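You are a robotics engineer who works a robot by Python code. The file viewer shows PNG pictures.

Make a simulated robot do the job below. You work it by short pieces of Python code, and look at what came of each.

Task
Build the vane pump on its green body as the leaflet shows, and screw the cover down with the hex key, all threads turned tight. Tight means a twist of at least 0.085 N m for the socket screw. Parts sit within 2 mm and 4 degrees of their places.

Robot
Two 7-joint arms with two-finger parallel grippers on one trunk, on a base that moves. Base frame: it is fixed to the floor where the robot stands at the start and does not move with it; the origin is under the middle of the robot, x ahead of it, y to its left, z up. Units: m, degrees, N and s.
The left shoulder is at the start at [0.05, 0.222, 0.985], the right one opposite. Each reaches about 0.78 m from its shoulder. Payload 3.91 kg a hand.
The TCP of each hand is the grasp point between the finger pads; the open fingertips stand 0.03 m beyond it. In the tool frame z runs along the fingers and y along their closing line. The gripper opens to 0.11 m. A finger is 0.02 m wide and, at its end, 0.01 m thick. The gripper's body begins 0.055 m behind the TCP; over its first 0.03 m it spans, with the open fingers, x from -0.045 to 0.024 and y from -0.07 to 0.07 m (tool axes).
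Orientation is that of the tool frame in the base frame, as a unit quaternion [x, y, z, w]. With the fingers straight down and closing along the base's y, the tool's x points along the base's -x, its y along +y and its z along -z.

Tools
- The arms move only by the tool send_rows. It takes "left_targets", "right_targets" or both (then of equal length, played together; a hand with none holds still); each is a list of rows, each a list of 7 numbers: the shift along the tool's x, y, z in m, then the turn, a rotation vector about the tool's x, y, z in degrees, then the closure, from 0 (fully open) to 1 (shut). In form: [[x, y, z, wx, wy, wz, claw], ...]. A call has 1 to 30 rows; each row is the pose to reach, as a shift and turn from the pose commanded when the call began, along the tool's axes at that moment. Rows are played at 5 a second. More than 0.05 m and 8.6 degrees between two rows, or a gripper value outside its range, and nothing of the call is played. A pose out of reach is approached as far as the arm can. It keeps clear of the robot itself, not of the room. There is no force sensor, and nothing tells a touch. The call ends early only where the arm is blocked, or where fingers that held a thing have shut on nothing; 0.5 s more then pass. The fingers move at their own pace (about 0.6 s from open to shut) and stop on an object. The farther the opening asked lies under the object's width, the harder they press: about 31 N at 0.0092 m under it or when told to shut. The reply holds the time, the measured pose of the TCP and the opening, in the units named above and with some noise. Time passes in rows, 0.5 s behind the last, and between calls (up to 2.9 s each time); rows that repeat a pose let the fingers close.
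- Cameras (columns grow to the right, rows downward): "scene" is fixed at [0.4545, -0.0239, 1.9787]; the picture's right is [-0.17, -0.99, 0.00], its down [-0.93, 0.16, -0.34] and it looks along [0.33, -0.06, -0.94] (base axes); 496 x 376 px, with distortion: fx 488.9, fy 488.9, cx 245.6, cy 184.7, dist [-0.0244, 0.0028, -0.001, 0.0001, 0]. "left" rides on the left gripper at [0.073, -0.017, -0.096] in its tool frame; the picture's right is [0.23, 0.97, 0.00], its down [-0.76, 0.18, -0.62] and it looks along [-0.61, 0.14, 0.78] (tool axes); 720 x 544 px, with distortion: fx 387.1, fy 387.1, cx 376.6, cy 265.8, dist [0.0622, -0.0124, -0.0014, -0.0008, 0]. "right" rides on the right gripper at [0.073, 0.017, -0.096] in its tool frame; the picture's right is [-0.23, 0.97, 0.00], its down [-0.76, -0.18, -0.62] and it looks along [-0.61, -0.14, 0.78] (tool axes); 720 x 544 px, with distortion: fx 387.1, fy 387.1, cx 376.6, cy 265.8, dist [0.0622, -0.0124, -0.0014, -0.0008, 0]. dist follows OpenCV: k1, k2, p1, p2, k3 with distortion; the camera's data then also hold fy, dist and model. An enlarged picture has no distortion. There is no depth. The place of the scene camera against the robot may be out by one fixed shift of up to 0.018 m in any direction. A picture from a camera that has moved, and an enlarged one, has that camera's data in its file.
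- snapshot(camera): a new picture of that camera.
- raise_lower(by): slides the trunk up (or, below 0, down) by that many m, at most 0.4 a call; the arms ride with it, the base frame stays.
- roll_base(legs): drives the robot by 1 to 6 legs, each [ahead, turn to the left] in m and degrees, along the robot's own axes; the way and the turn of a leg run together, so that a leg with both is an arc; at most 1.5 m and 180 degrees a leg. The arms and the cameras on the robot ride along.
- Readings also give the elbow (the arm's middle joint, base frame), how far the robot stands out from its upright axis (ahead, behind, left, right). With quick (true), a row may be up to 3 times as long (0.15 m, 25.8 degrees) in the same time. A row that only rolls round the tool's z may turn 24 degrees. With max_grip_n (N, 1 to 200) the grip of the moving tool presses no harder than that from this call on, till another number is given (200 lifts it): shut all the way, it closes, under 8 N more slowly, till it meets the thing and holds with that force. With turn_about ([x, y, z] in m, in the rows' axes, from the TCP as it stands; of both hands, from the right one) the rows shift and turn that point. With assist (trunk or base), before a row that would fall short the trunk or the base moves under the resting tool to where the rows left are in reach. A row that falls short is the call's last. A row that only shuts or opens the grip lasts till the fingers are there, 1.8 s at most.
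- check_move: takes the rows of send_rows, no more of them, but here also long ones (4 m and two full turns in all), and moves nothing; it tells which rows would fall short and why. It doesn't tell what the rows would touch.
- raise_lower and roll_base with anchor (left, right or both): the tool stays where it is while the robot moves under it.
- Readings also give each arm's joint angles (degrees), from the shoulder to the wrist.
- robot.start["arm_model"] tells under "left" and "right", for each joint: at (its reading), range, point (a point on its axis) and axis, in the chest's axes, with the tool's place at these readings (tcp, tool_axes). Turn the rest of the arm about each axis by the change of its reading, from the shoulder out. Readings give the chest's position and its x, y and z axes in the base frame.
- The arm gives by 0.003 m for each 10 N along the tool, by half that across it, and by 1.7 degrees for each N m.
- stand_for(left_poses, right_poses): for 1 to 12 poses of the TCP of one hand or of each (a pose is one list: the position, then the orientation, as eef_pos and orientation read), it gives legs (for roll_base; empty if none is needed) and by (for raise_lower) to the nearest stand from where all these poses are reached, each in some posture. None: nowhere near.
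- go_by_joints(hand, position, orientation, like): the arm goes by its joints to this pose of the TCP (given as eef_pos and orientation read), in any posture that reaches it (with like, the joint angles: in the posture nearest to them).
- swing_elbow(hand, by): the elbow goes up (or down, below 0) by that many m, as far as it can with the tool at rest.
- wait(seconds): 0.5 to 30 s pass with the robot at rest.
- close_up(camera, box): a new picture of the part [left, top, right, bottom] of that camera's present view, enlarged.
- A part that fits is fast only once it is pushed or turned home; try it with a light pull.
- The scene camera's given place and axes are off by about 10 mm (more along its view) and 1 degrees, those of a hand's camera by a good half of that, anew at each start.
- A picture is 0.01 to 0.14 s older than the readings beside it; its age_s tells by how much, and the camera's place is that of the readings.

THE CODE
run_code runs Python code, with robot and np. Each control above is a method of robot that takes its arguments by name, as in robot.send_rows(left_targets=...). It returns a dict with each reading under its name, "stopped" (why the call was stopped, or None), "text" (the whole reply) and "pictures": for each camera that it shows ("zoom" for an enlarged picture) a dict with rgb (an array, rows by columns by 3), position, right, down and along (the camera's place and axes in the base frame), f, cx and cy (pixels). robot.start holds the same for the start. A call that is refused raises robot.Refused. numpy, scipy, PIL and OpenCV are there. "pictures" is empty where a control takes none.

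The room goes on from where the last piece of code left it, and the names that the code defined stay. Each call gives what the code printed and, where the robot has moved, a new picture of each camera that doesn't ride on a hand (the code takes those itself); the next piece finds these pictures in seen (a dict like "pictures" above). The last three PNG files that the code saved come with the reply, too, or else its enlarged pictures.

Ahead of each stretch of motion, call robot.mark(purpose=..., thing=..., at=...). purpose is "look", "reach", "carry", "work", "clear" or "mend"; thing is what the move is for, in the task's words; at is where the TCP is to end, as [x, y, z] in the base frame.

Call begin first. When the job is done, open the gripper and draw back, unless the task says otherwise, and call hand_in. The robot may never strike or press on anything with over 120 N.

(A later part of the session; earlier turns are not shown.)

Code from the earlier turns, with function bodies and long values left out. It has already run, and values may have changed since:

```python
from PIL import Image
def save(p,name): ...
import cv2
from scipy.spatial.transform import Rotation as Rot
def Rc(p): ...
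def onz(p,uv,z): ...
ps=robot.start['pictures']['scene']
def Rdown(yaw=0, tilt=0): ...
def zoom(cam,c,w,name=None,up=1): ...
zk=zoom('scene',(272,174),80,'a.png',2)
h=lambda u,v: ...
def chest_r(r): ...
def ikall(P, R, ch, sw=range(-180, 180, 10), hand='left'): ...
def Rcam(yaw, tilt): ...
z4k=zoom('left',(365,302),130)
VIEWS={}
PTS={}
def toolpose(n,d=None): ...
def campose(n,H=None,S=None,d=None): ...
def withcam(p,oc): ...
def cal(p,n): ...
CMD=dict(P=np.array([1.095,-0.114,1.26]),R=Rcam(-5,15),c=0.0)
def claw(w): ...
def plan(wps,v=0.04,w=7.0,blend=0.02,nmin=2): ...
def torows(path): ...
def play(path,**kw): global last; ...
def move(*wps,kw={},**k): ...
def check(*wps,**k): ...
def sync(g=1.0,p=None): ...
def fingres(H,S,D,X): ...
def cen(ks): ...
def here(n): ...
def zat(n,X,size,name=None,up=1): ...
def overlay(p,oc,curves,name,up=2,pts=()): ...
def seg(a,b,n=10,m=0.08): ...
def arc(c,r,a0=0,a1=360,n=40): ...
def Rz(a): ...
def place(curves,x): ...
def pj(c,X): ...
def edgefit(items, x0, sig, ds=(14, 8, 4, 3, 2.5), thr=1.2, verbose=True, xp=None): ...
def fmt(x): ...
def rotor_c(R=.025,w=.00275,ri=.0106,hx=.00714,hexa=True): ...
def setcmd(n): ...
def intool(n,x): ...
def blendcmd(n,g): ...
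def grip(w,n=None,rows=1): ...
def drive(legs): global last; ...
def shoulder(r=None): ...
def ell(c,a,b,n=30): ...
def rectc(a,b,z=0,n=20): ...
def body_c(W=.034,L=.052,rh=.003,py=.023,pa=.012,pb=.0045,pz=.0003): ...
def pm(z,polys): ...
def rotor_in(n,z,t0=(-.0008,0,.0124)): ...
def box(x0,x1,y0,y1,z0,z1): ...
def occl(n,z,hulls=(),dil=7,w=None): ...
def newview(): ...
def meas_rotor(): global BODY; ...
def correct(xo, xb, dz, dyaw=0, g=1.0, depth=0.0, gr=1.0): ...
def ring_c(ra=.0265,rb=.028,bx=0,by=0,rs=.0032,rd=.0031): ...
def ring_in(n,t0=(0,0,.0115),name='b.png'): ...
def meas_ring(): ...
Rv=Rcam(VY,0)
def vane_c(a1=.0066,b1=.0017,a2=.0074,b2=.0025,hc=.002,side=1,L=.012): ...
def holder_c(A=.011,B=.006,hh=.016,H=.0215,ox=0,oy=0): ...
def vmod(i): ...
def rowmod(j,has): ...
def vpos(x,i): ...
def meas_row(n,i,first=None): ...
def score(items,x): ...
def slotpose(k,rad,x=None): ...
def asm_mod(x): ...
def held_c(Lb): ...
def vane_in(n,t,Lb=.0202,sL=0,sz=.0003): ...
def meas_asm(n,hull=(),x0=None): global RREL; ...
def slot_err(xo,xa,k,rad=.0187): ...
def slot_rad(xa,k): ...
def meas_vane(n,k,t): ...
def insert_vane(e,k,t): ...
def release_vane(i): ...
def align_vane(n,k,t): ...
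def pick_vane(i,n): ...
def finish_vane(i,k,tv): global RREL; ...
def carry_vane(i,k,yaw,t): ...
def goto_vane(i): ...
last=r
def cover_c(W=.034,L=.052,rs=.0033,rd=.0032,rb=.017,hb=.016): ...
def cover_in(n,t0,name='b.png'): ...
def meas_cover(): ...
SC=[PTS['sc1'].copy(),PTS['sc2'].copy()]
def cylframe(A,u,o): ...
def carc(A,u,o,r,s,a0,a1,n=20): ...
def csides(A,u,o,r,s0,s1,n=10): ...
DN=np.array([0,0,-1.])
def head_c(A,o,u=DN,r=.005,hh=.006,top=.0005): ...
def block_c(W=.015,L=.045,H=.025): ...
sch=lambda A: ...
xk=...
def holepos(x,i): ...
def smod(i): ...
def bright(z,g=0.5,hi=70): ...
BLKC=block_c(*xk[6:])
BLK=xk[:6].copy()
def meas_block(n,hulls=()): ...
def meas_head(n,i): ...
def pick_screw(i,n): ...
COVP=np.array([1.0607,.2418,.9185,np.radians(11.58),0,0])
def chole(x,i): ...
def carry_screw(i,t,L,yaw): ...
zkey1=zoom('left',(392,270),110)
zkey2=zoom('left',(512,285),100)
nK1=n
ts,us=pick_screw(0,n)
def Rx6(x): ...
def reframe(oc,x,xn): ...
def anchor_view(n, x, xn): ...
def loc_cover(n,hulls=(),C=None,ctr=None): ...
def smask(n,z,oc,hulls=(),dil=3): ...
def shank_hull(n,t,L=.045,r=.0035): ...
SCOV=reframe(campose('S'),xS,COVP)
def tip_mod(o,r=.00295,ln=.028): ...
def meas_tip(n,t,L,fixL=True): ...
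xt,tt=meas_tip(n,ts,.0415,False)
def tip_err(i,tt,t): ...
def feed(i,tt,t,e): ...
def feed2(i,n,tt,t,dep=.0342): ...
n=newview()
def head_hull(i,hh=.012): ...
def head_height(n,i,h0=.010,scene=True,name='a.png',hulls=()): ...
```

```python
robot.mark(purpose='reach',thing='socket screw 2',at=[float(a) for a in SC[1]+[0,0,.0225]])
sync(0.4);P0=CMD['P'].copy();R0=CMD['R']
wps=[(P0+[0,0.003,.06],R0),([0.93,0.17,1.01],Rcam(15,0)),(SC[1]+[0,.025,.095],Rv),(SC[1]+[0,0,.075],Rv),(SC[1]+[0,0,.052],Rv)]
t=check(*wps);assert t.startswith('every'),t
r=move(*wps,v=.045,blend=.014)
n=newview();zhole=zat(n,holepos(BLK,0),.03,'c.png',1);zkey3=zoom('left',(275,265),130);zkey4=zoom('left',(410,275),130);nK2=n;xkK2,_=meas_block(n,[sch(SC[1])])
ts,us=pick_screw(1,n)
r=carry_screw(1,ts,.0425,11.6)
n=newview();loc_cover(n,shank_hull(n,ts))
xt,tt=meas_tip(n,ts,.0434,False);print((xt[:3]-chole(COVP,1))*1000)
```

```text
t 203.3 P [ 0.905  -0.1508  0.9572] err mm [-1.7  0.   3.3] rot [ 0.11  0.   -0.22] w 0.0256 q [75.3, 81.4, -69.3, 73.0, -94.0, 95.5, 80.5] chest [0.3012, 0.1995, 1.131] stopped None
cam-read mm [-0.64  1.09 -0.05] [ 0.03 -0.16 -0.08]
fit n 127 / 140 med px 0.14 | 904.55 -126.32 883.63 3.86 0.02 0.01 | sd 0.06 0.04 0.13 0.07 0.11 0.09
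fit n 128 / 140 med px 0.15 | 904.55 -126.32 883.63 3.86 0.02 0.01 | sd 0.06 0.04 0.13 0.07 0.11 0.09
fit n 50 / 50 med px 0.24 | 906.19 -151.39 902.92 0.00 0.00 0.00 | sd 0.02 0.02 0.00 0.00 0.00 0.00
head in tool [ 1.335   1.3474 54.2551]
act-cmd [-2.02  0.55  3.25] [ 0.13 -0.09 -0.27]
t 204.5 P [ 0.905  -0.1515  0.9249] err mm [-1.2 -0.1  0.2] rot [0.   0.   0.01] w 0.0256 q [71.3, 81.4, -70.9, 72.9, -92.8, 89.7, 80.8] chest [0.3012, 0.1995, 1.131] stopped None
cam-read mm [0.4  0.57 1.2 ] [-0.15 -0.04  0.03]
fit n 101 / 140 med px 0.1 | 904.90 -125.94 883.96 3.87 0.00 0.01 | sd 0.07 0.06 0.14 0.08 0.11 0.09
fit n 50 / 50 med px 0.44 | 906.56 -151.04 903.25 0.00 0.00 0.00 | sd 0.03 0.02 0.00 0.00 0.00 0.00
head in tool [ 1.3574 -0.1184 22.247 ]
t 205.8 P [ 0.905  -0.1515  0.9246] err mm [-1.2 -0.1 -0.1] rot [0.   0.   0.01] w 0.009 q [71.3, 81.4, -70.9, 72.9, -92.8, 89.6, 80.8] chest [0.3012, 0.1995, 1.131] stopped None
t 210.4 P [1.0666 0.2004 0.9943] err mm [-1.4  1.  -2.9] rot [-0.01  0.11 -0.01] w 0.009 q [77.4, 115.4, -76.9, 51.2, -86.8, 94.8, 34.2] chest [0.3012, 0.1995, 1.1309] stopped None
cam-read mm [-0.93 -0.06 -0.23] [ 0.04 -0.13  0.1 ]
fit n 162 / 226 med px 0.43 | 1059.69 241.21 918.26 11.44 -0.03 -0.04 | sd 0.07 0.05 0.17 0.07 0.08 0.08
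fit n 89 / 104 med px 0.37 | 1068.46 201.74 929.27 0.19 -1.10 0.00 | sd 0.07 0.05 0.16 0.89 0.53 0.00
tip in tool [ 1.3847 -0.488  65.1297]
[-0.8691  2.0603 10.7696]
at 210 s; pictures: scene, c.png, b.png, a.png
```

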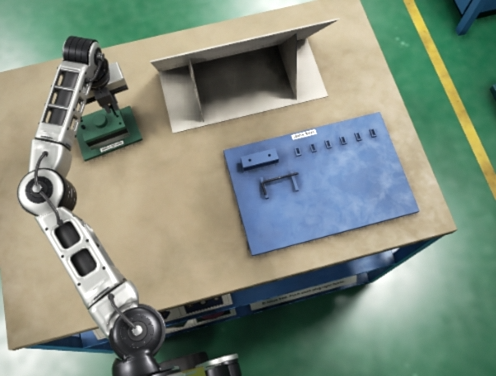

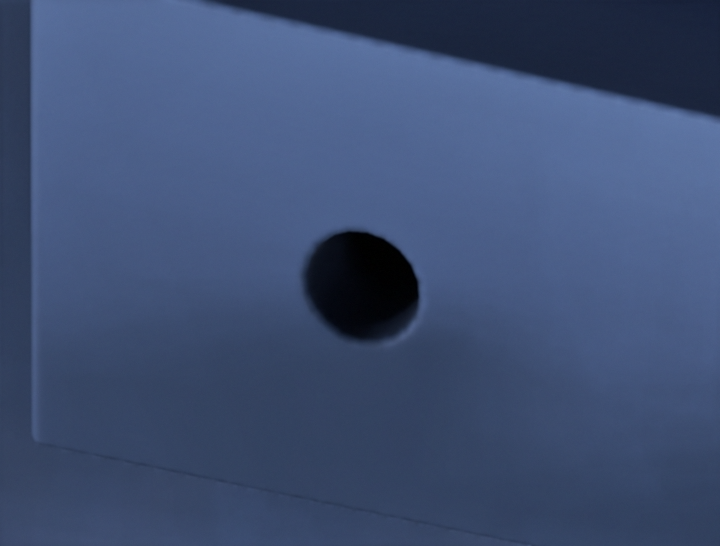

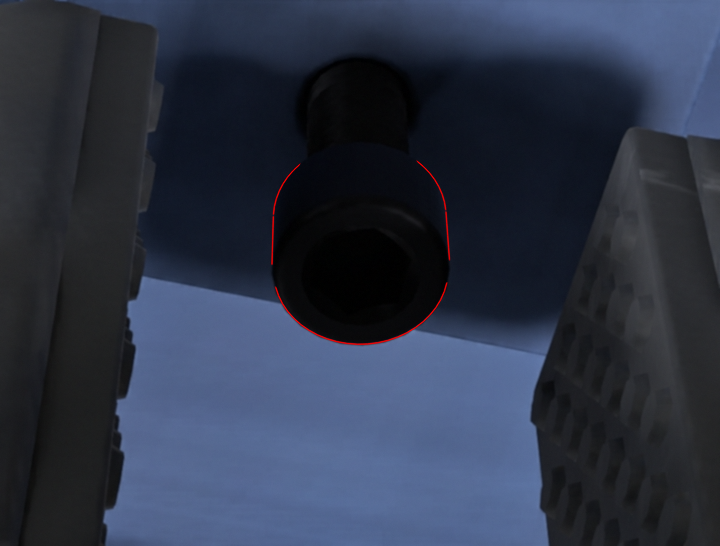

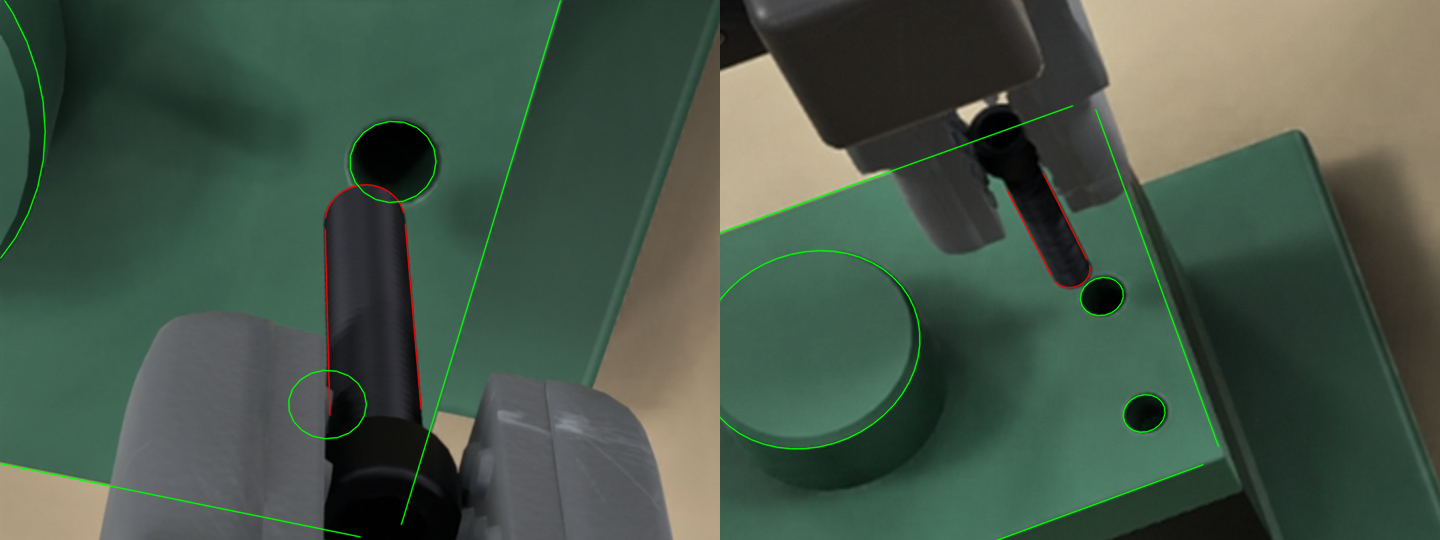

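```python
def tip_err(i,tt,t):
    n=newview();loc_cover(n,shank_hull(n,t)+head_hull(0));P,R=toolpose(n);e=P+R.apply(tt)-chole(COVP,i);print('TIP ERR',(e*1000).round(2));zoom('left',(386,190),130,'b.png',1);return n,e
def feed(i,tt,t,e):
    P=CMD['P']-e*[.75,.75,1]+[0,0,.004]
    move((P+[0,0,.003],CMD['R']),(P,CMD['R']),v=.009,blend=.001)
    for hgt in (.0025,.002,.002,None):
        n,e=tip_err(i,tt,t)
        if np.linalg.norm(e[:2])<.00065 or hgt is None:break
        move((CMD['P']-e*[.75,.75,1]+[0,0,min(hgt,max(e[2],.002))],CMD['R']),nmin=1)
    assert np.linalg.norm(e[:2])<.0008
    P=CMD['P']-e*[.6,.6,1];move((P-[0,0,.005],CMD['R']),v=.005)
    return tip_err(i,tt,t)
n,e=feed(1,tt,ts,xt[:3]-chole(COVP,1))
assert e[2]<-.003
n,e=feed2(1,n,tt,ts,.0335)
```

```text
t 211.1 P [1.0675 0.1965 0.9892] err mm [-1.2 -1.4 -1.3] rot [ 0.    0.   -0.01] w 0.009 q [77.8, 115.2, -78.1, 51.5, -86.5, 93.9, 34.6] chest [0.3012, 0.1995, 1.1309] stopped None
cam-read mm [-1.07  1.8  -0.06] [ 0.03 -0.04  0.14]
fit n 141 / 226 med px 0.33 | 1059.99 240.90 918.56 11.46 -0.02 -0.03 | sd 0.07 0.05 0.16 0.07 0.08 0.08
TIP ERR [-0.28 -0.58  5.46]
t 212.5 P [1.0677 0.1978 0.9784] err mm [-1.1 -0.4 -1.6] rot [ 0.    0.   -0.01] w 0.009 q [78.9, 115.3, -80.7, 51.8, -85.7, 92.3, 34.6] chest [0.3012, 0.1995, 1.1309] stopped None
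cam-read mm [-0.72  0.62 -0.01] [-0.02 -0.1   0.22]
fit n 136 / 226 med px 0.33 | 1060.23 240.75 918.30 11.50 -0.03 -0.04 | sd 0.07 0.05 0.15 0.07 0.08 0.08
TIP ERR [-0.15  0.24 -5.06]
t 213.9 P [1.0685 0.1989 0.9504] err mm [-0.4  0.6 -1.2] rot [0.   0.   0.22] w 0.009 q [81.3, 115.2, -87.5, 52.3, -83.8, 88.0, 34.7] chest [0.301, 0.1996, 1.1309] stopped None
cam-read mm [-2.44  0.22  1.74] [-0.05 -0.16 -0.04]
fit n 134 / 226 med px 0.3 | 1060.17 241.46 918.92 11.56 -0.03 -0.04 | sd 0.08 0.05 0.14 0.07 0.08 0.08
TIP ERR [ -0.18   0.42 -32.81]
at 214 s; pictures: scene, b.png
```

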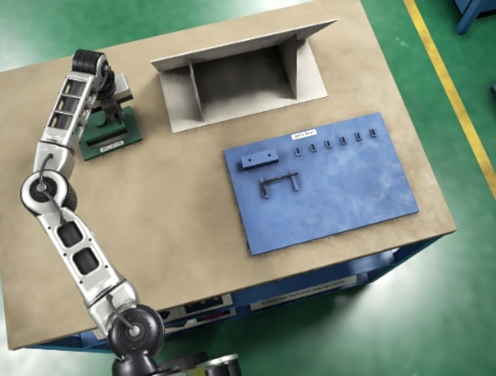

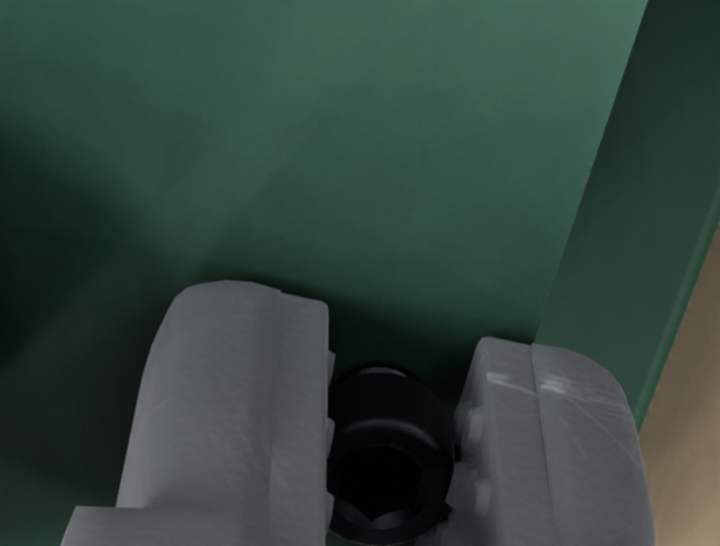

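```python
robot.mark(purpose='clear',thing='socket screw 2',at=[float(a) for a in CMD['P']+[0,0,.05]])
grip(.02,200);n=newview();loc_cover(n,head_hull(0)+head_hull(1));A=head_height(n,1)
RH=.0025/np.cos(np.pi/6)
def hexring(C,e1,e2,r=RH): t=np.radians(np.arange(6)*60.)[:,None];return C+r*(np.cos(t)*e1+np.sin(t)*e2)
def leg_sil(A,u,e1,L,s0,o,n=24,end=True,r=RH,s1=None):
    e2=np.cross(u,e1);V=hexring(np.zeros(3),e1,e2,r);v=o-(A+u*L/2);f=np.cross(u,v);f/=np.linalg.norm(f);i,j=(V@f).argmax(),(V@f).argmin()
    s1=L-.001 if s1 is None else s1
    C=[seg(A+V[k]+u*s0,A+V[k]+u*s1,n,0) for k in (i,j)]
    if end:
        E=A+u*L+V;w=o-(A+u*L);sg=-np.sign(w@u);mid=(V+np.roll(V,-1,0))/2;ks=np.argsort(-sg*(mid@w))[:2]
        C+=[seg(E[k],E[(k+1)%6],5,.25) for k in sorted(ks)]
    return C
def key_c(A,M,o,L1=.0875,L2=.0305):
    return leg_sil(A,M[:,0],M[:,1],L1,.011,o,30)+leg_sil(A,-M[:,1],M[:,0],L2,.011,o,14)
def keymod(o): return lambda x:key_c(x[:3],Rx6(x).as_matrix(),o,*x[6:8])
c=cal(z4k,'4');zk0=PTS['five'][2]-.0025
a=onz(c,h(546,707),zk0);b=onz(c,h(1232,728),zk0);d=onz(c,h(539,915),zk0);print(a,b,d,np.linalg.norm(b-a),np.linalg.norm(d-a))
x0=np.r_[a,np.arctan2(*(b-a)[1::-1]),0,0,np.linalg.norm(b-a),np.linalg.norm(d-a)]
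anchor_view(nK2,xkK2,BLK);anchor_view(nK1,xk[:6],BLK)
its=[]
for nn,z,w in (('4',z4k,None),('S',zk,None)):
    xb_=edgefit([(cal(z,nn),lambda x:place(BLKC[:4],x))],BLK,[.002,.002,0,0,0,0],ds=(6,3,2),thr=.6);its.append((withcam(z,reframe(campose(nn),xb_,BLK)),None))
    if nn=='S': SBLK=reframe(campose(nn),xb_,BLK)
for nn,z in ((nK1,zkey1),(nK1,zkey2),(nK2,zkey3),(nK2,zkey4)): its.append((cal(z,nn),occl(nn,z,w=.026)))
items=[(c,keymod(c['position']),m) for c,m in its]
KEY=edgefit(items,x0,[.002,.002,.002,.02,0,0,.002,.002],ds=(14,8,5,3,2))
ims=[cv2.resize(overlay(bright(c,.7,200),(c['position'],Rc(c)),[md(KEY)],None,1),(600,454)) for c,md,m in items]
Image.fromarray(np.vstack([np.hstack(ims[:3]),np.hstack(ims[3:])])).save('b.png')
c=its[0][0];RAIL=[onz(c,h(*uv),KEY[2]-.0025) for uv in [(539,602),(597,604),(579,948),(525,947),(1105,623),(1160,625),(1125,965),(1072,964)]]
print((Rx6(KEY).inv().apply(np.array(RAIL)-KEY[:3])*1000).round(1))
```

```text
t 214.5 P [1.0685 0.1986 0.9503] err mm [-0.4  0.3 -1.3] rot [0.   0.   0.22] w 0.0198 q [81.3, 115.3, -87.5, 52.4, -83.8, 88.0, 34.8] chest [0.3011, 0.1995, 1.1309] stopped None
cam-read mm [-2.52  0.23  1.82] [-0.04 -0.17 -0.05]
fit n 154 / 226 med px 0.27 | 1060.14 241.44 918.83 11.57 -0.02 -0.05 | sd 0.06 0.04 0.10 0.07 0.07 0.08
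fit n 57 / 100 med px 0.34 | 1069.57 199.54 928.63 0.00 0.00 0.00 | sd 0.10 0.05 0.18 0.00 0.00 0.00
head over hole mm [ 0.23 -0.14 10.13]
[ 0.8451 -0.1196  0.8703] [ 0.8518 -0.2121  0.8703] [ 0.8122 -0.122   0.8703] 0.09280511500281226 0.03295529430572998
fit n 119 / 120 med px 0.2 | 905.35 -125.82 883.79 3.84 0.00 0.00 | sd 0.06 0.06 0.00 0.00 0.00 0.00
fit n 120 / 120 med px 0.3 | 904.85 -125.79 883.79 3.84 0.00 0.00 | sd 0.09 0.10 0.00 0.00 0.00 0.00
fit n 306 / 648 med px 0.15 | 845.70 -120.07 871.05 -86.15 0.00 0.00 92.13 32.99 | sd 0.08 0.04 0.07 0.06 0.00 0.00 0.06 0.09
[[ -1.8  14.3  -2.5]
 [  5.9  14.3  -2.5]
 [  5.7 -40.   -2.5]
 [ -1.7 -40.2  -2.5]
 [ 74.1  14.2  -2.5]
 [ 81.5  14.2  -2.5]
 [ 81.7 -40.1  -2.5]
 [ 74.3 -40.2  -2.5]]
at 215 s; pictures: scene, a.png, b.png
```

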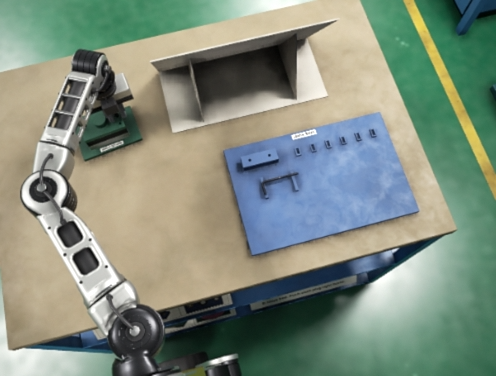

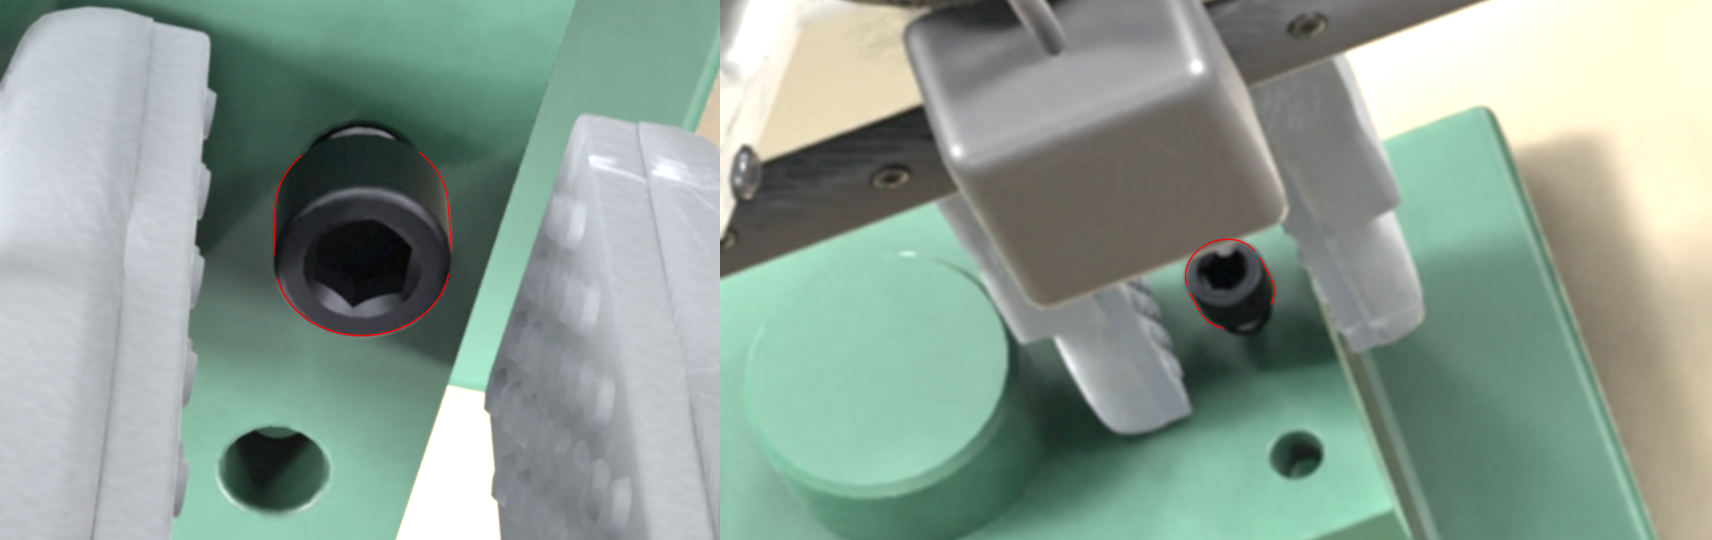

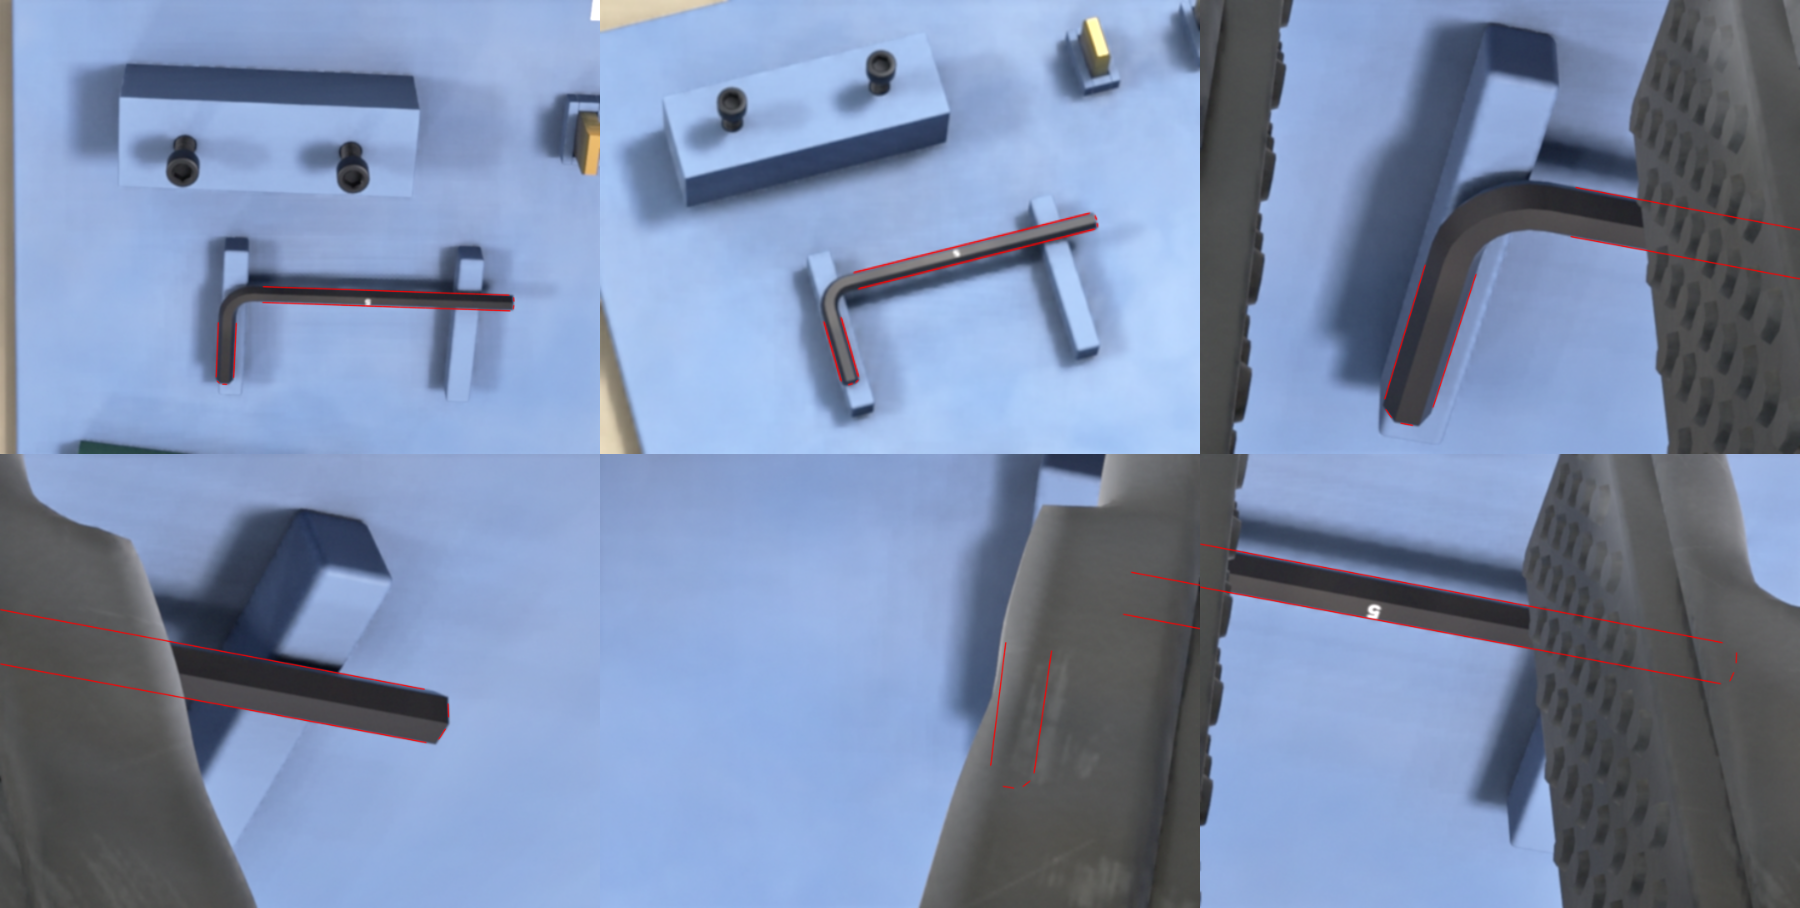

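```python
ZM=BLK[2]-.0253;KM=Rx6(KEY).as_matrix();KY=np.degrees(KEY[3]);L1,L2=KEY[6:8]
Rk=Rcam(KY,45);Gk=KEY[:3]+KM[:,0]*.016;Gk[2]=ZM+.0311
ch=chest_r(last);sw=[30,60,90]
def ikp(name,P,R):
    d,o=ikall(P,R,ch,sw);print(name,round(d,3),[(s,q.astype(int).tolist()) for s,q,m in o if q[5]>0 and q[0]>-40])
ikp('pick',Gk,Rk);ikp('pre',Gk+[0,0,.06],Rk)
tipk=Rk.inv().apply(KEY[:3]+KM[:,0]*L1-Gk);print(tipk)
for hi in (0,1):
  for az in (-150,-120,-90,-60,-30,0,20):
    R=Rdown(az,45);ikp('blk%d az%d'%(hi,az),holepos(BLK,hi)-R.apply(tipk),R)
```

```text
pick 0.369 [(30, [-8, 120, -47, 110, 97, 14, -167]), (60, [46, 108, -80, 110, -96, 11, 10]), (90, [114, 114, -126, 110, -103, 36, -1])]
pre 0.357 [(30, [-1, 129, -50, 113, 71, 12, -136]), (60, [39, 115, -66, 113, -78, 16, -2]), (90, [101, 113, -106, 113, -97, 41, 0])]
[0.0407 0.     0.0669]
blk0 az-150 0.545 [(30, [-32, 111, -25, 51, 6, 88, 54]), (60, [-17, 99, -12, 51, -21, 89, 67]), (90, [-11, 86, 10, 51, -48, 97, 78])]
blk0 az-120 0.474 [(30, [1, 119, -56, 80, 16, 57, 67]), (60, [42, 110, -71, 80, -19, 57, 90]), (90, [101, 109, -103, 80, -50, 69, 108])]
blk0 az-90 0.396 [(30, [10, 128, -64, 103, 35, 25, 70]), (60, [50, 120, -78, 103, -36, 26, 127]), (90, [97, 120, -100, 103, -74, 45, 151])]
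blk0 az-60 0.331 [(60, [46, 122, -73, 119, -124, 25, -121]), (90, [97, 120, -101, 119, -120, 47, -145])]
blk0 az-30 0.312 [(30, [-5, 134, -39, 124, -140, 38, -53]), (60, [28, 115, -52, 124, -135, 57, -80]), (90, [100, 109, -106, 124, -140, 75, -101])]
blk0 az0 0.35 [(30, [-22, 135, -19, 115, -110, 58, -46]), (60, [-10, 111, -12, 115, -122, 81, -58]), (90, [-31, 86, 26, 115, -138, 101, -74])]
blk0 az20 0.397 [(30, [-33, 136, -9, 103, -93, 69, -43]), (60, [-34, 113, 12, 103, -111, 92, -48]), (90, [66, 82, -70, 103, -132, 112, -60])]
blk1 az-150 0.568 [(60, [113, 76, -142, 37, -20, 93, 68]), (90, [72, 79, -73, 37, -48, 99, 76])]
blk1 az-120 0.494 [(30, [166, 63, 139, 73, 17, 57, 71]), (30, [-14, 117, -41, 73, 17, 57, 71]), (60, [22, 104, -50, 73, -19, 57, 92]), (90, [109, 101, -111, 73, -51, 67, 109])]
blk1 az-90 0.416 [(30, [0, 125, -52, 98, 34, 23, 76]), (60, [39, 113, -66, 98, -39, 25, 134]), (90, [100, 111, -103, 98, -77, 44, 156])]
blk1 az-60 0.357 [(60, [33, 115, -59, 113, -123, 27, -118]), (90, [100, 110, -104, 113, -122, 49, -140])]
blk1 az-30 0.347 [(30, [-16, 133, -27, 115, -132, 38, -57]), (60, [6, 111, -29, 115, -132, 58, -80]), (90, [112, 99, -117, 115, -139, 76, -100])]
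blk1 az0 0.392 [(30, [-32, 136, -9, 104, -104, 59, -51]), (60, [-33, 113, 11, 104, -119, 81, -60]), (90, [65, 82, -70, 104, -137, 100, -75])]
blk1 az20 0.44 [(90, [78, 73, -82, 91, -132, 111, -63])]
at 215 s; pictures: none, as the robot has not moved
```

```python
robot.mark(purpose='reach',thing='hex key',at=[float(a) for a in Gk])
sync(0.4);P0=CMD['P'].copy();R0=CMD['R']
wps=[(P0+[0,-0.002,.055],R0),([0.93,0.17,1.01],Rcam(-15,12)),(Gk+[0,.015,.085],Rk,claw(.024)),(Gk+[0,0,.04],Rk)]
t=check(*wps);assert t.startswith('every'),t
r=move(*wps,v=.045,w=7.5,blend=.014)
n=newview();save(VIEWS[n]['p'],'a.png')
def meas_key_flat(n):
    items=[]
    for z in (zat(n,KEY[:3]+KM[:,0]*.07,.05),zat(n,KEY[:3]+KM[:,0]*.015-KM[:,1]*.012,.06)):
        c=cal(z,n);items.append((c,keymod(c['position']),occl(n,z,dil=4)))
    z=zat(n,BLK[:3],.11);items.append((cal(z,n),lambda x:[(cv_-KEY[:3])@(Rx6(x)*Rx6(KEY).inv()).as_matrix().T+x[:3] for cv_ in place(BLKC[:4]+[arc([0,.025,0],.0034),arc([0,-.025,0],.0034)],BLK)],occl(n,z)))
    x=edgefit(items,KEY,[.002,.002,.002,.004,.002,.002,0,0],ds=(16,10,6,3,2),thr=.8)
    Image.fromarray(np.hstack([overlay(it[0],campose(n),[it[1](x)],None,1)[:540] for it in items])).save('b.png')
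    anchor_view(n,x,KEY);P,R=toolpose(n);print('TCP-goal',((P-Gk)*1000).round(2),np.degrees((R*Rk.inv()).as_rotvec()).round(2));return P-Gk
e=meas_key_flat(n)
```

```text
t 218.8 P [ 0.8452 -0.1346  0.9311] err mm [-1.6  1.4  1.5] rot [-0.33  0.05 -0.11] w 0.023 q [99.6, 113.1, -109.3, 112.6, -98.0, 36.6, 0.6] chest [0.3011, 0.1996, 1.1312] stopped None
cam-read mm [ 0.1   0.9  -0.12] [ 0.02 -0.09  0.13]
fit n 231 / 416 med px 0.34 | 846.98 -120.02 871.46 -86.20 0.07 0.05 92.13 32.99 | sd 0.04 0.03 0.13 0.03 0.09 0.10 0.00 0.00
TCP-goal [-2.84  1.91 41.05] [-0.4  -0.05  0.02]
at 219 s; pictures: scene, a.png
```

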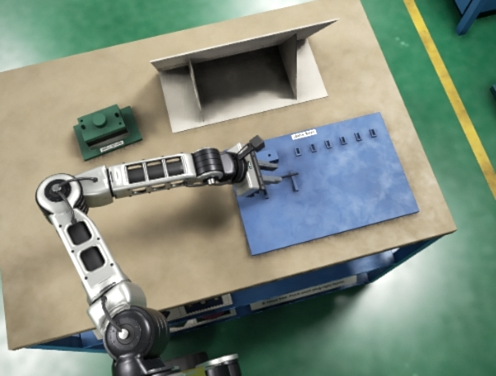

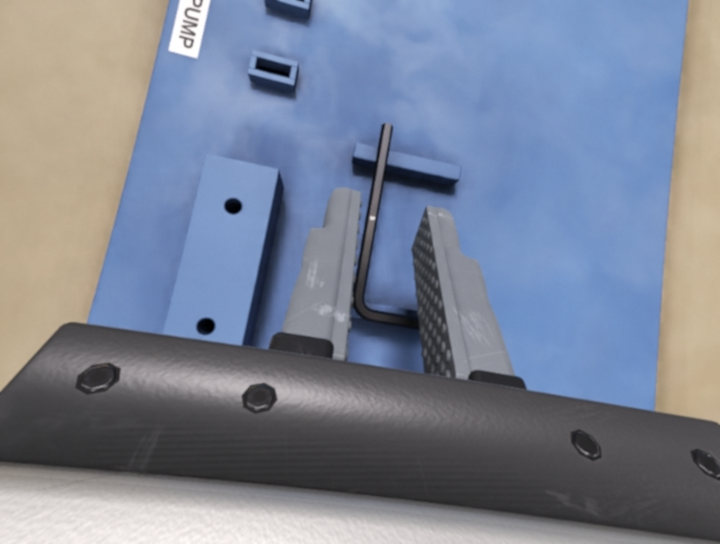

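```python
blendcmd(n,.7)
move((Gk+[0,0,.018],Rk),(Gk+[0,0,.0003],Rk),v=.018,blend=.003)
n=newview();e=meas_key_flat(n)
if abs(e[0])>.0013 or e[2]>.002 or e[2]<-.0018:
    move((CMD['P']-.8*e,Rk),nmin=1);n=newview();e=meas_key_flat(n)
r=grip(0.0,7.5)
n=newview();save(VIEWS[n]['p'],'a.png');z=zoom('left',(395,250),280,'c.png',2)
```

```text
act-cmd [-2.84  1.91  1.05] [-0.4  -0.05  0.02]
t 220.3 P [ 0.8477 -0.137   0.8894] err mm [ 0.9 -1.  -0.5] rot [ 0.33 -0.02  0.11] w 0.023 q [97.2, 110.1, -115.7, 109.5, -100.4, 28.3, 1.9] chest [0.3012, 0.1995, 1.1312] stopped None
cam-read mm [-1.64  1.36  0.9 ] [-0.1  -0.12 -0.16]
fit n 193 / 416 med px 0.27 | 846.15 -120.38 871.32 -86.15 0.08 0.01 92.13 32.99 | sd 0.04 0.05 0.12 0.04 0.08 0.10 0.00 0.00
TCP-goal [-0.35  0.05  0.  ] [ 0.19 -0.09  0.01]
t 222.0 P [ 0.8476 -0.1371  0.8898] err mm [ 0.8 -1.1 -0.1] rot [ 0.33 -0.08 -0.04] w 0.0056 q [97.1, 110.1, -115.6, 109.5, -100.4, 28.4, 1.9] chest [0.3012, 0.1995, 1.1312] stopped None
cam-read mm [-1.64  1.43  0.89] [-0.06 -0.05 -0.02]
at 222 s; pictures: scene, a.png, c.png
```

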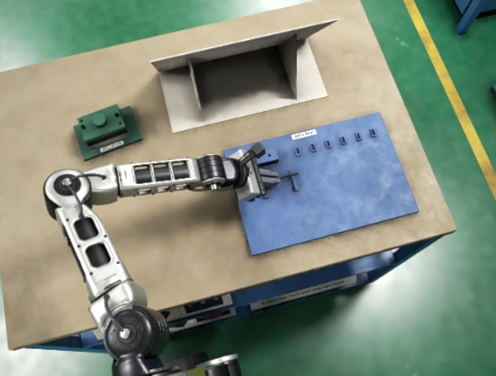

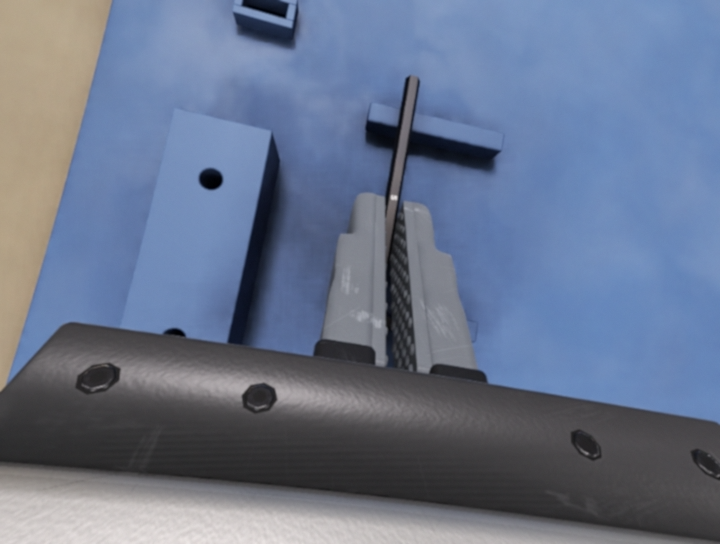

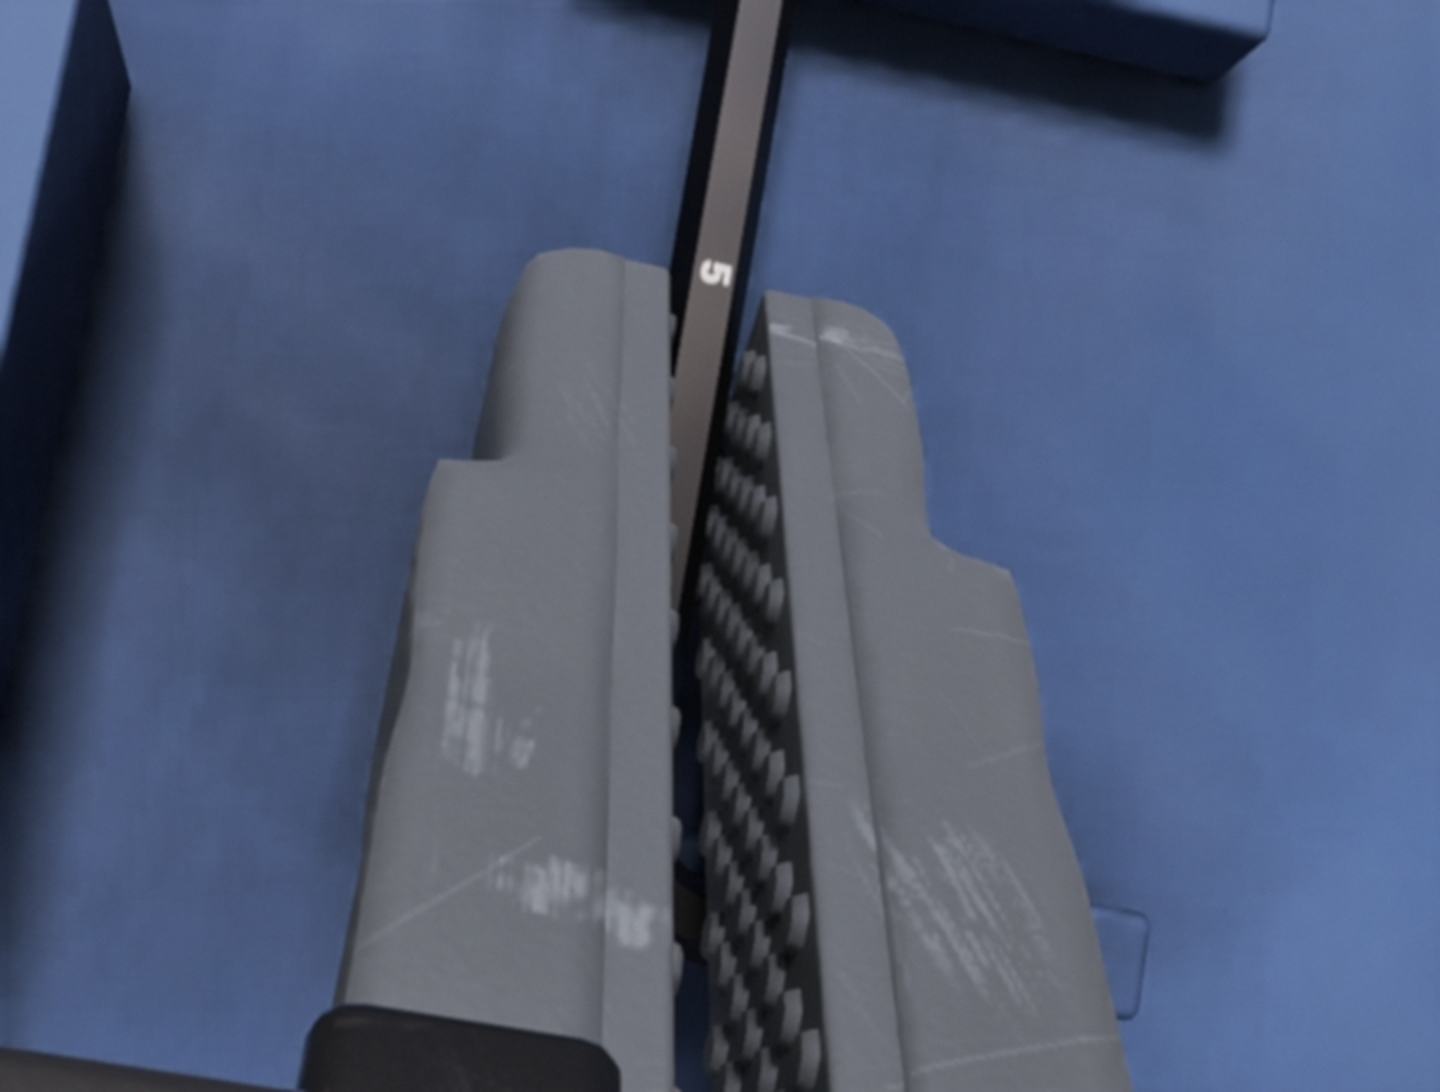

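```python
e=meas_key_flat(n);P,R=toolpose(n)
keyA=R.inv().apply(KEY[:3]-P);keyM=R.inv().as_matrix()@KM;keyA[1]=0;tipk=keyA+keyM[:,0]*L1;tipk[1]=0;print(keyA,tipk)
Rb=Rdown(-95,45);H0=holepos(BLK,0);Pb=H0-Rb.apply(tipk)
robot.mark(purpose='carry',thing='hex key',at=[float(a) for a in Pb-[0,0,.024]])
blendcmd(n,.5);P0=CMD['P'].copy()
def rollpath(Ra,Rb,f,sgn):
    D=Ra.inv()*Rb;v=D.as_rotvec()
    if v[2]*sgn<0: v=v-2*np.pi*v/np.linalg.norm(v)
    return Ra*Rot.from_rotvec(v*f)
wps=[(P0+[0,0,.045],Rk),(P0+[0.005,0.015,.10],rollpath(Rk,Rb,.25,-1)),(Pb+[-.008,-.01,.04],rollpath(Rk,Rb,.7,-1)),(Pb+[0,0,.028],Rb),(Pb+[0,0,.014],Rb)]
path=[(P0,CMD['R'],1.0)]+plan(wps,v=.025,w=8.3,blend=.012);print(len(path))
t=robot.check_move(left_targets=torows(path[-30:]))['text'];assert t.startswith('every'),t
play(path,max_grip_n=12)
n=newview();save(VIEWS[n]['p'],'a.png');z=zoom('left',(412,70),160,'b.png',2)
zs=zoom('scene',pj(withcam(ps,SBLK),(H0+[0,0,.04])[None])[0],62,'c.png',2)
```

```text
fit n 164 / 416 med px 0.46 | 846.00 -120.22 871.90 -86.32 -0.05 0.09 92.13 32.99 | sd 0.06 0.06 0.15 0.05 0.10 0.10 0.00 0.00
TCP-goal [-0.27 -0.21 -0.22] [ 0.35 -0.2   0.12]
[-0.0244  0.      0.0017] [0.0411 0.     0.0664]
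act-cmd [-0.27 -0.21 -0.52] [ 0.35 -0.2   0.12]
27
t 228.0 P [ 0.9068 -0.0834  0.973 ] err mm [ 1.8 -0.  -0.8] rot [-0.1   0.25  0.08] w 0.0054 q [99.1, 118.4, -98.6, 98.9, -68.8, 51.6, 142.7] chest [0.3019, 0.2, 1.1316] stopped None
cam-read mm [-0.42 -0.63  1.9 ] [ 0.11 -0.   -0.25]
at 228 s; pictures: scene, a.png, b.png, c.png
```

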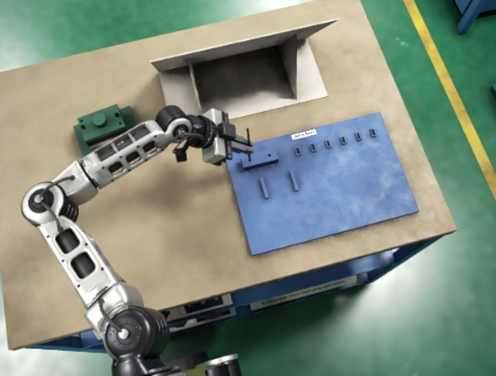

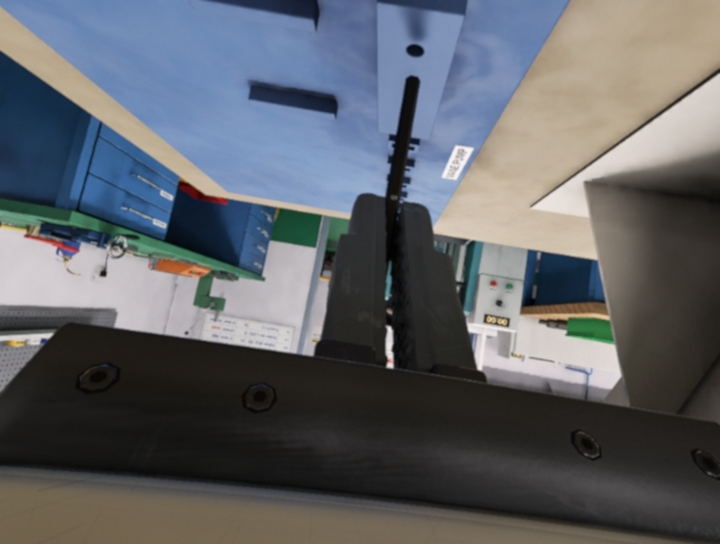

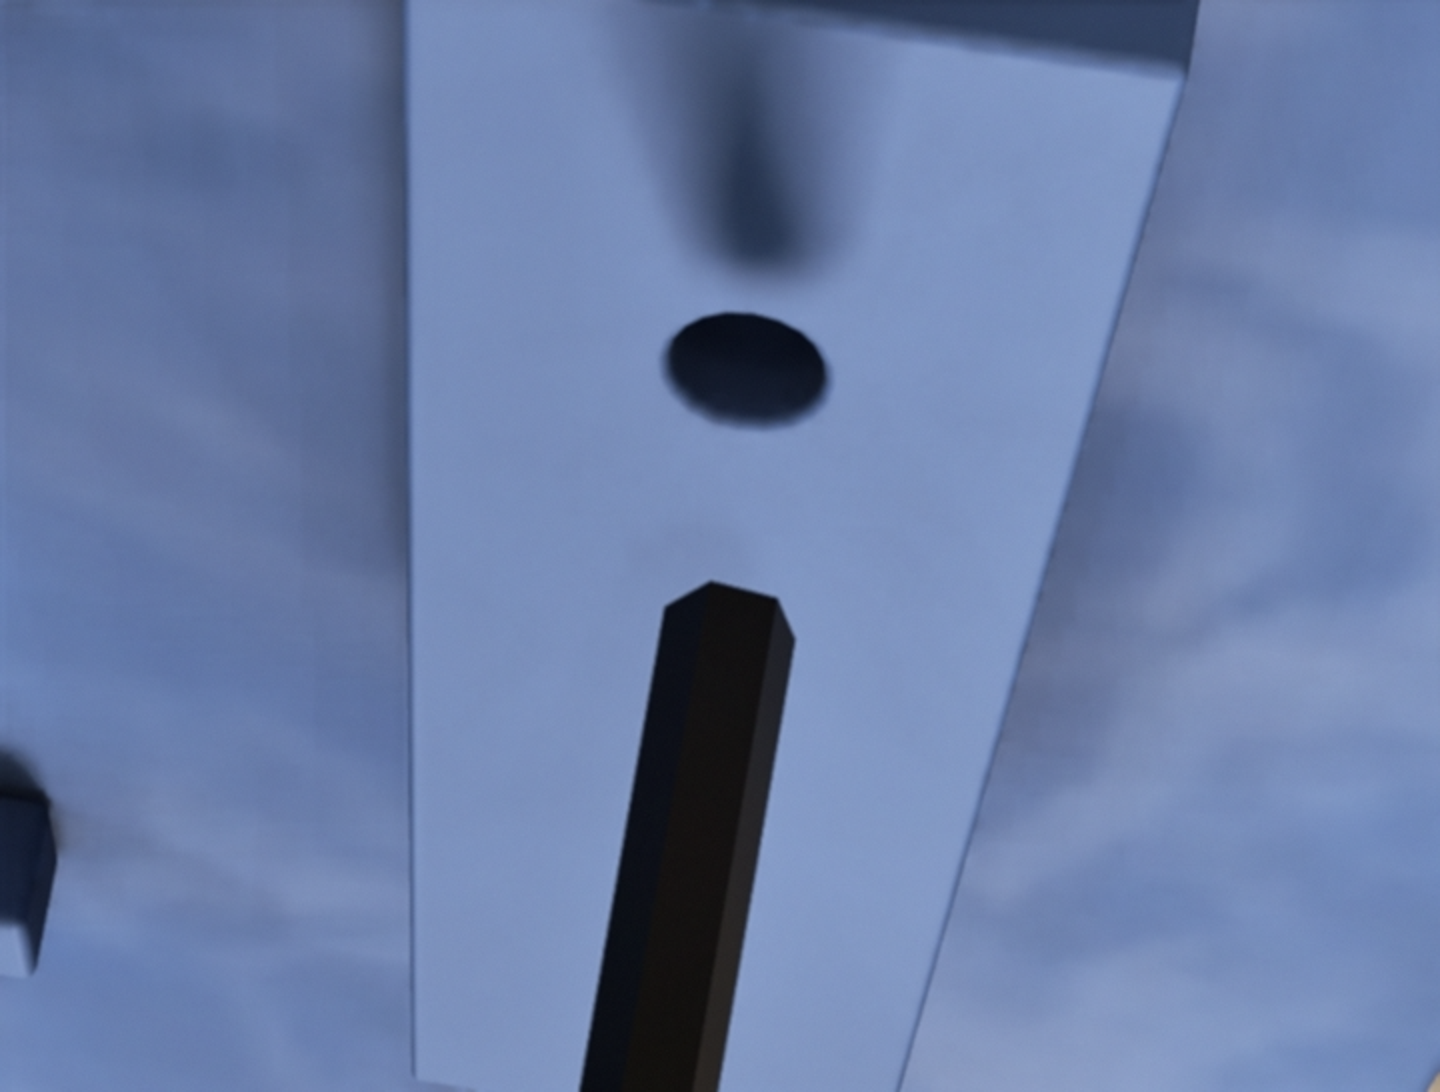

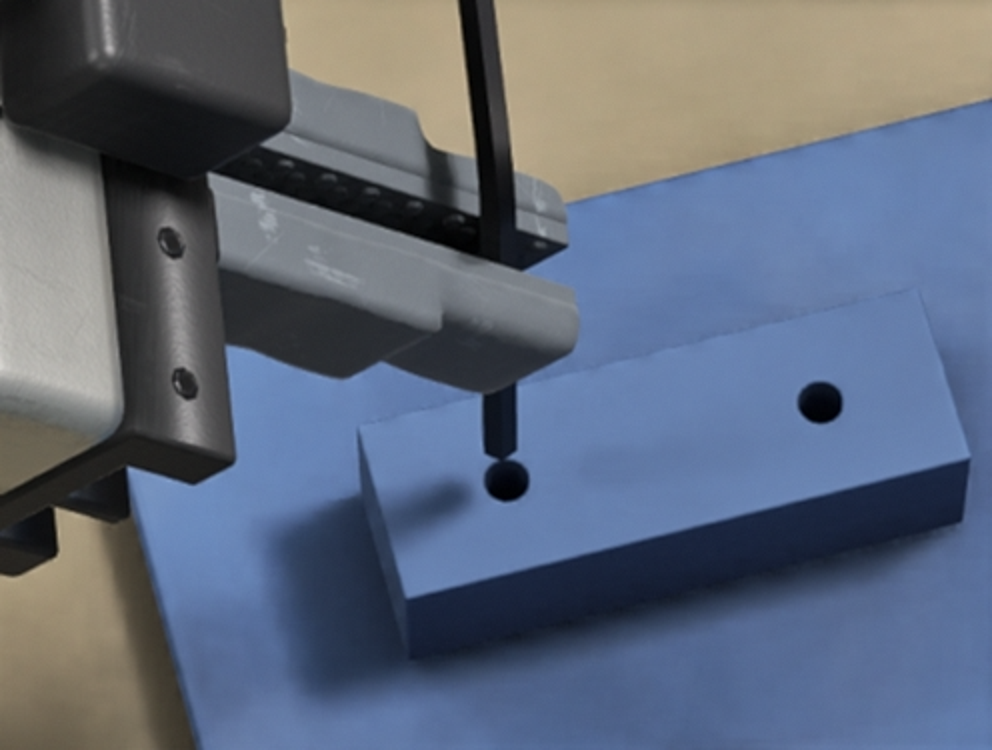

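```python
BLKH=BLKC[:4]+[arc([0,.025,0],.00345,n=50),arc([0,-.025,0],.00345,n=20)]
def key_now(n,A=None,M=None):
    P,R=toolpose(n);return P+R.apply(keyA if A is None else A),R.as_matrix()@(keyM if M is None else M)
def key_hull(A,M,r=.0036): return [A+box(-r,L1+.0005,-r,r,-r,r)@M.T,A+box(-r,r,-L2,0,-r,r)@M.T]
def loc_block(n,hulls):
    zs_=[zat(n,H0+[0,-.012,0],.06),zat(n,H0,.03)];items=[(cal(z,n),lambda x:place(BLKH,x),occl(n,z,hulls,dil=4)) for z in zs_]
    sg=[.002,.002,.002,.003,.002,.002]
    xs=[edgefit(items,BLK+[dx,dy,0,0,0,0],sg,ds=(16,10,5,3,2),thr=.8,verbose=False) for dx,dy in ((0,0),(.0015,0),(-.0015,0),(0,.002),(0,-.002))]
    x=edgefit(items,max(xs,key=lambda x:score(items,x)),sg,ds=(2,),thr=.8,xp=BLK);anchor_view(n,x,BLK)
A,M=key_now(n);loc_block(n,key_hull(A,M));A,M=key_now(n)
xb_=edgefit([(withcam(zs,SBLK),lambda x:place(BLKH,x),smask(n,zs,SBLK,key_hull(A,M),1))],BLK,[.002,.002,0,0,0,0],ds=(4,3,2),thr=.6);SBLK=reframe(SBLK,xb_,BLK)
def fit_key(n,A,M,Soc,zl,sig,ds=(12,8,4,2.5,2),s1=None,end=True,name='a.png',shull=()):
    # parameters: shift of the tip, and a small turn about it
    T=A+M[:,0]*L1
    def pose(x): Mx=Rot.from_rotvec(x[3:6]).as_matrix()@M;return T+x[:3]-Mx[:,0]*L1,Mx
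    def mod(o):
        def f(x):
            Ax,Mx=pose(x);return leg_sil(Ax,Mx[:,0],Mx[:,1],L1,.011,o,60,end,s1=s1)+leg_sil(Ax,-Mx[:,1],Mx[:,0],L2,.011,o,14)
        return f
    items=[(cal(z,n),mod(campose(n)[0]),occl(n,z,dil=3)) for z in zl]
    if Soc is not None:
        zs=zoom('scene',pj(withcam(ps,Soc),(T-M[:,0]*.05)[None])[0],62);items.append((withcam(zs,Soc),mod(Soc[0]),smask(n,zs,Soc,shull)))
    x=edgefit(items,np.zeros(6),sig,ds=ds,thr=.8)
    Image.fromarray(np.hstack([cv2.resize(overlay(bright(it[0],.7,200),(it[0]['position'],Rc(it[0])),[it[1](x)],None,2),(720,545),interpolation=cv2.INTER_AREA) for it in items])).save(name)
    return pose(x)
A,M=fit_key(n,A,M,SBLK,[zoom('left',(408,110),170)],[.001,.001,.001,.02,.02,.1])
P,R=toolpose(n);keyA=R.inv().apply(A-P);keyM=R.inv().as_matrix()@M;tipk=keyA+keyM[:,0]*L1;print('tip in tool',tipk*1000,'axis',M[:,0]);e=A+M[:,0]*L1-H0;print(e*1000)
```

```text
fit n 259 / 380 med px 0.48 | 905.42 -128.38 884.91 4.01 -0.10 0.00 | sd 0.02 0.14 0.10 0.04 0.05 0.09
fit n 170 / 190 med px 0.41 | 905.20 -126.21 883.79 3.84 0.00 0.00 | sd 0.06 0.06 0.00 0.00 0.00 0.00
fit n 139 / 336 med px 0.19 | -0.08 -0.92 -0.63 -0.10 -0.12 -0.10 | sd 0.03 0.11 0.09 0.21 0.08 0.71
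tip in tool [40.912   0.1997 67.5131] axis [ 0.0004  0.0052 -1.    ]
[ 1.1256  0.91   12.4316]
at 228 s; pictures: a.png
```

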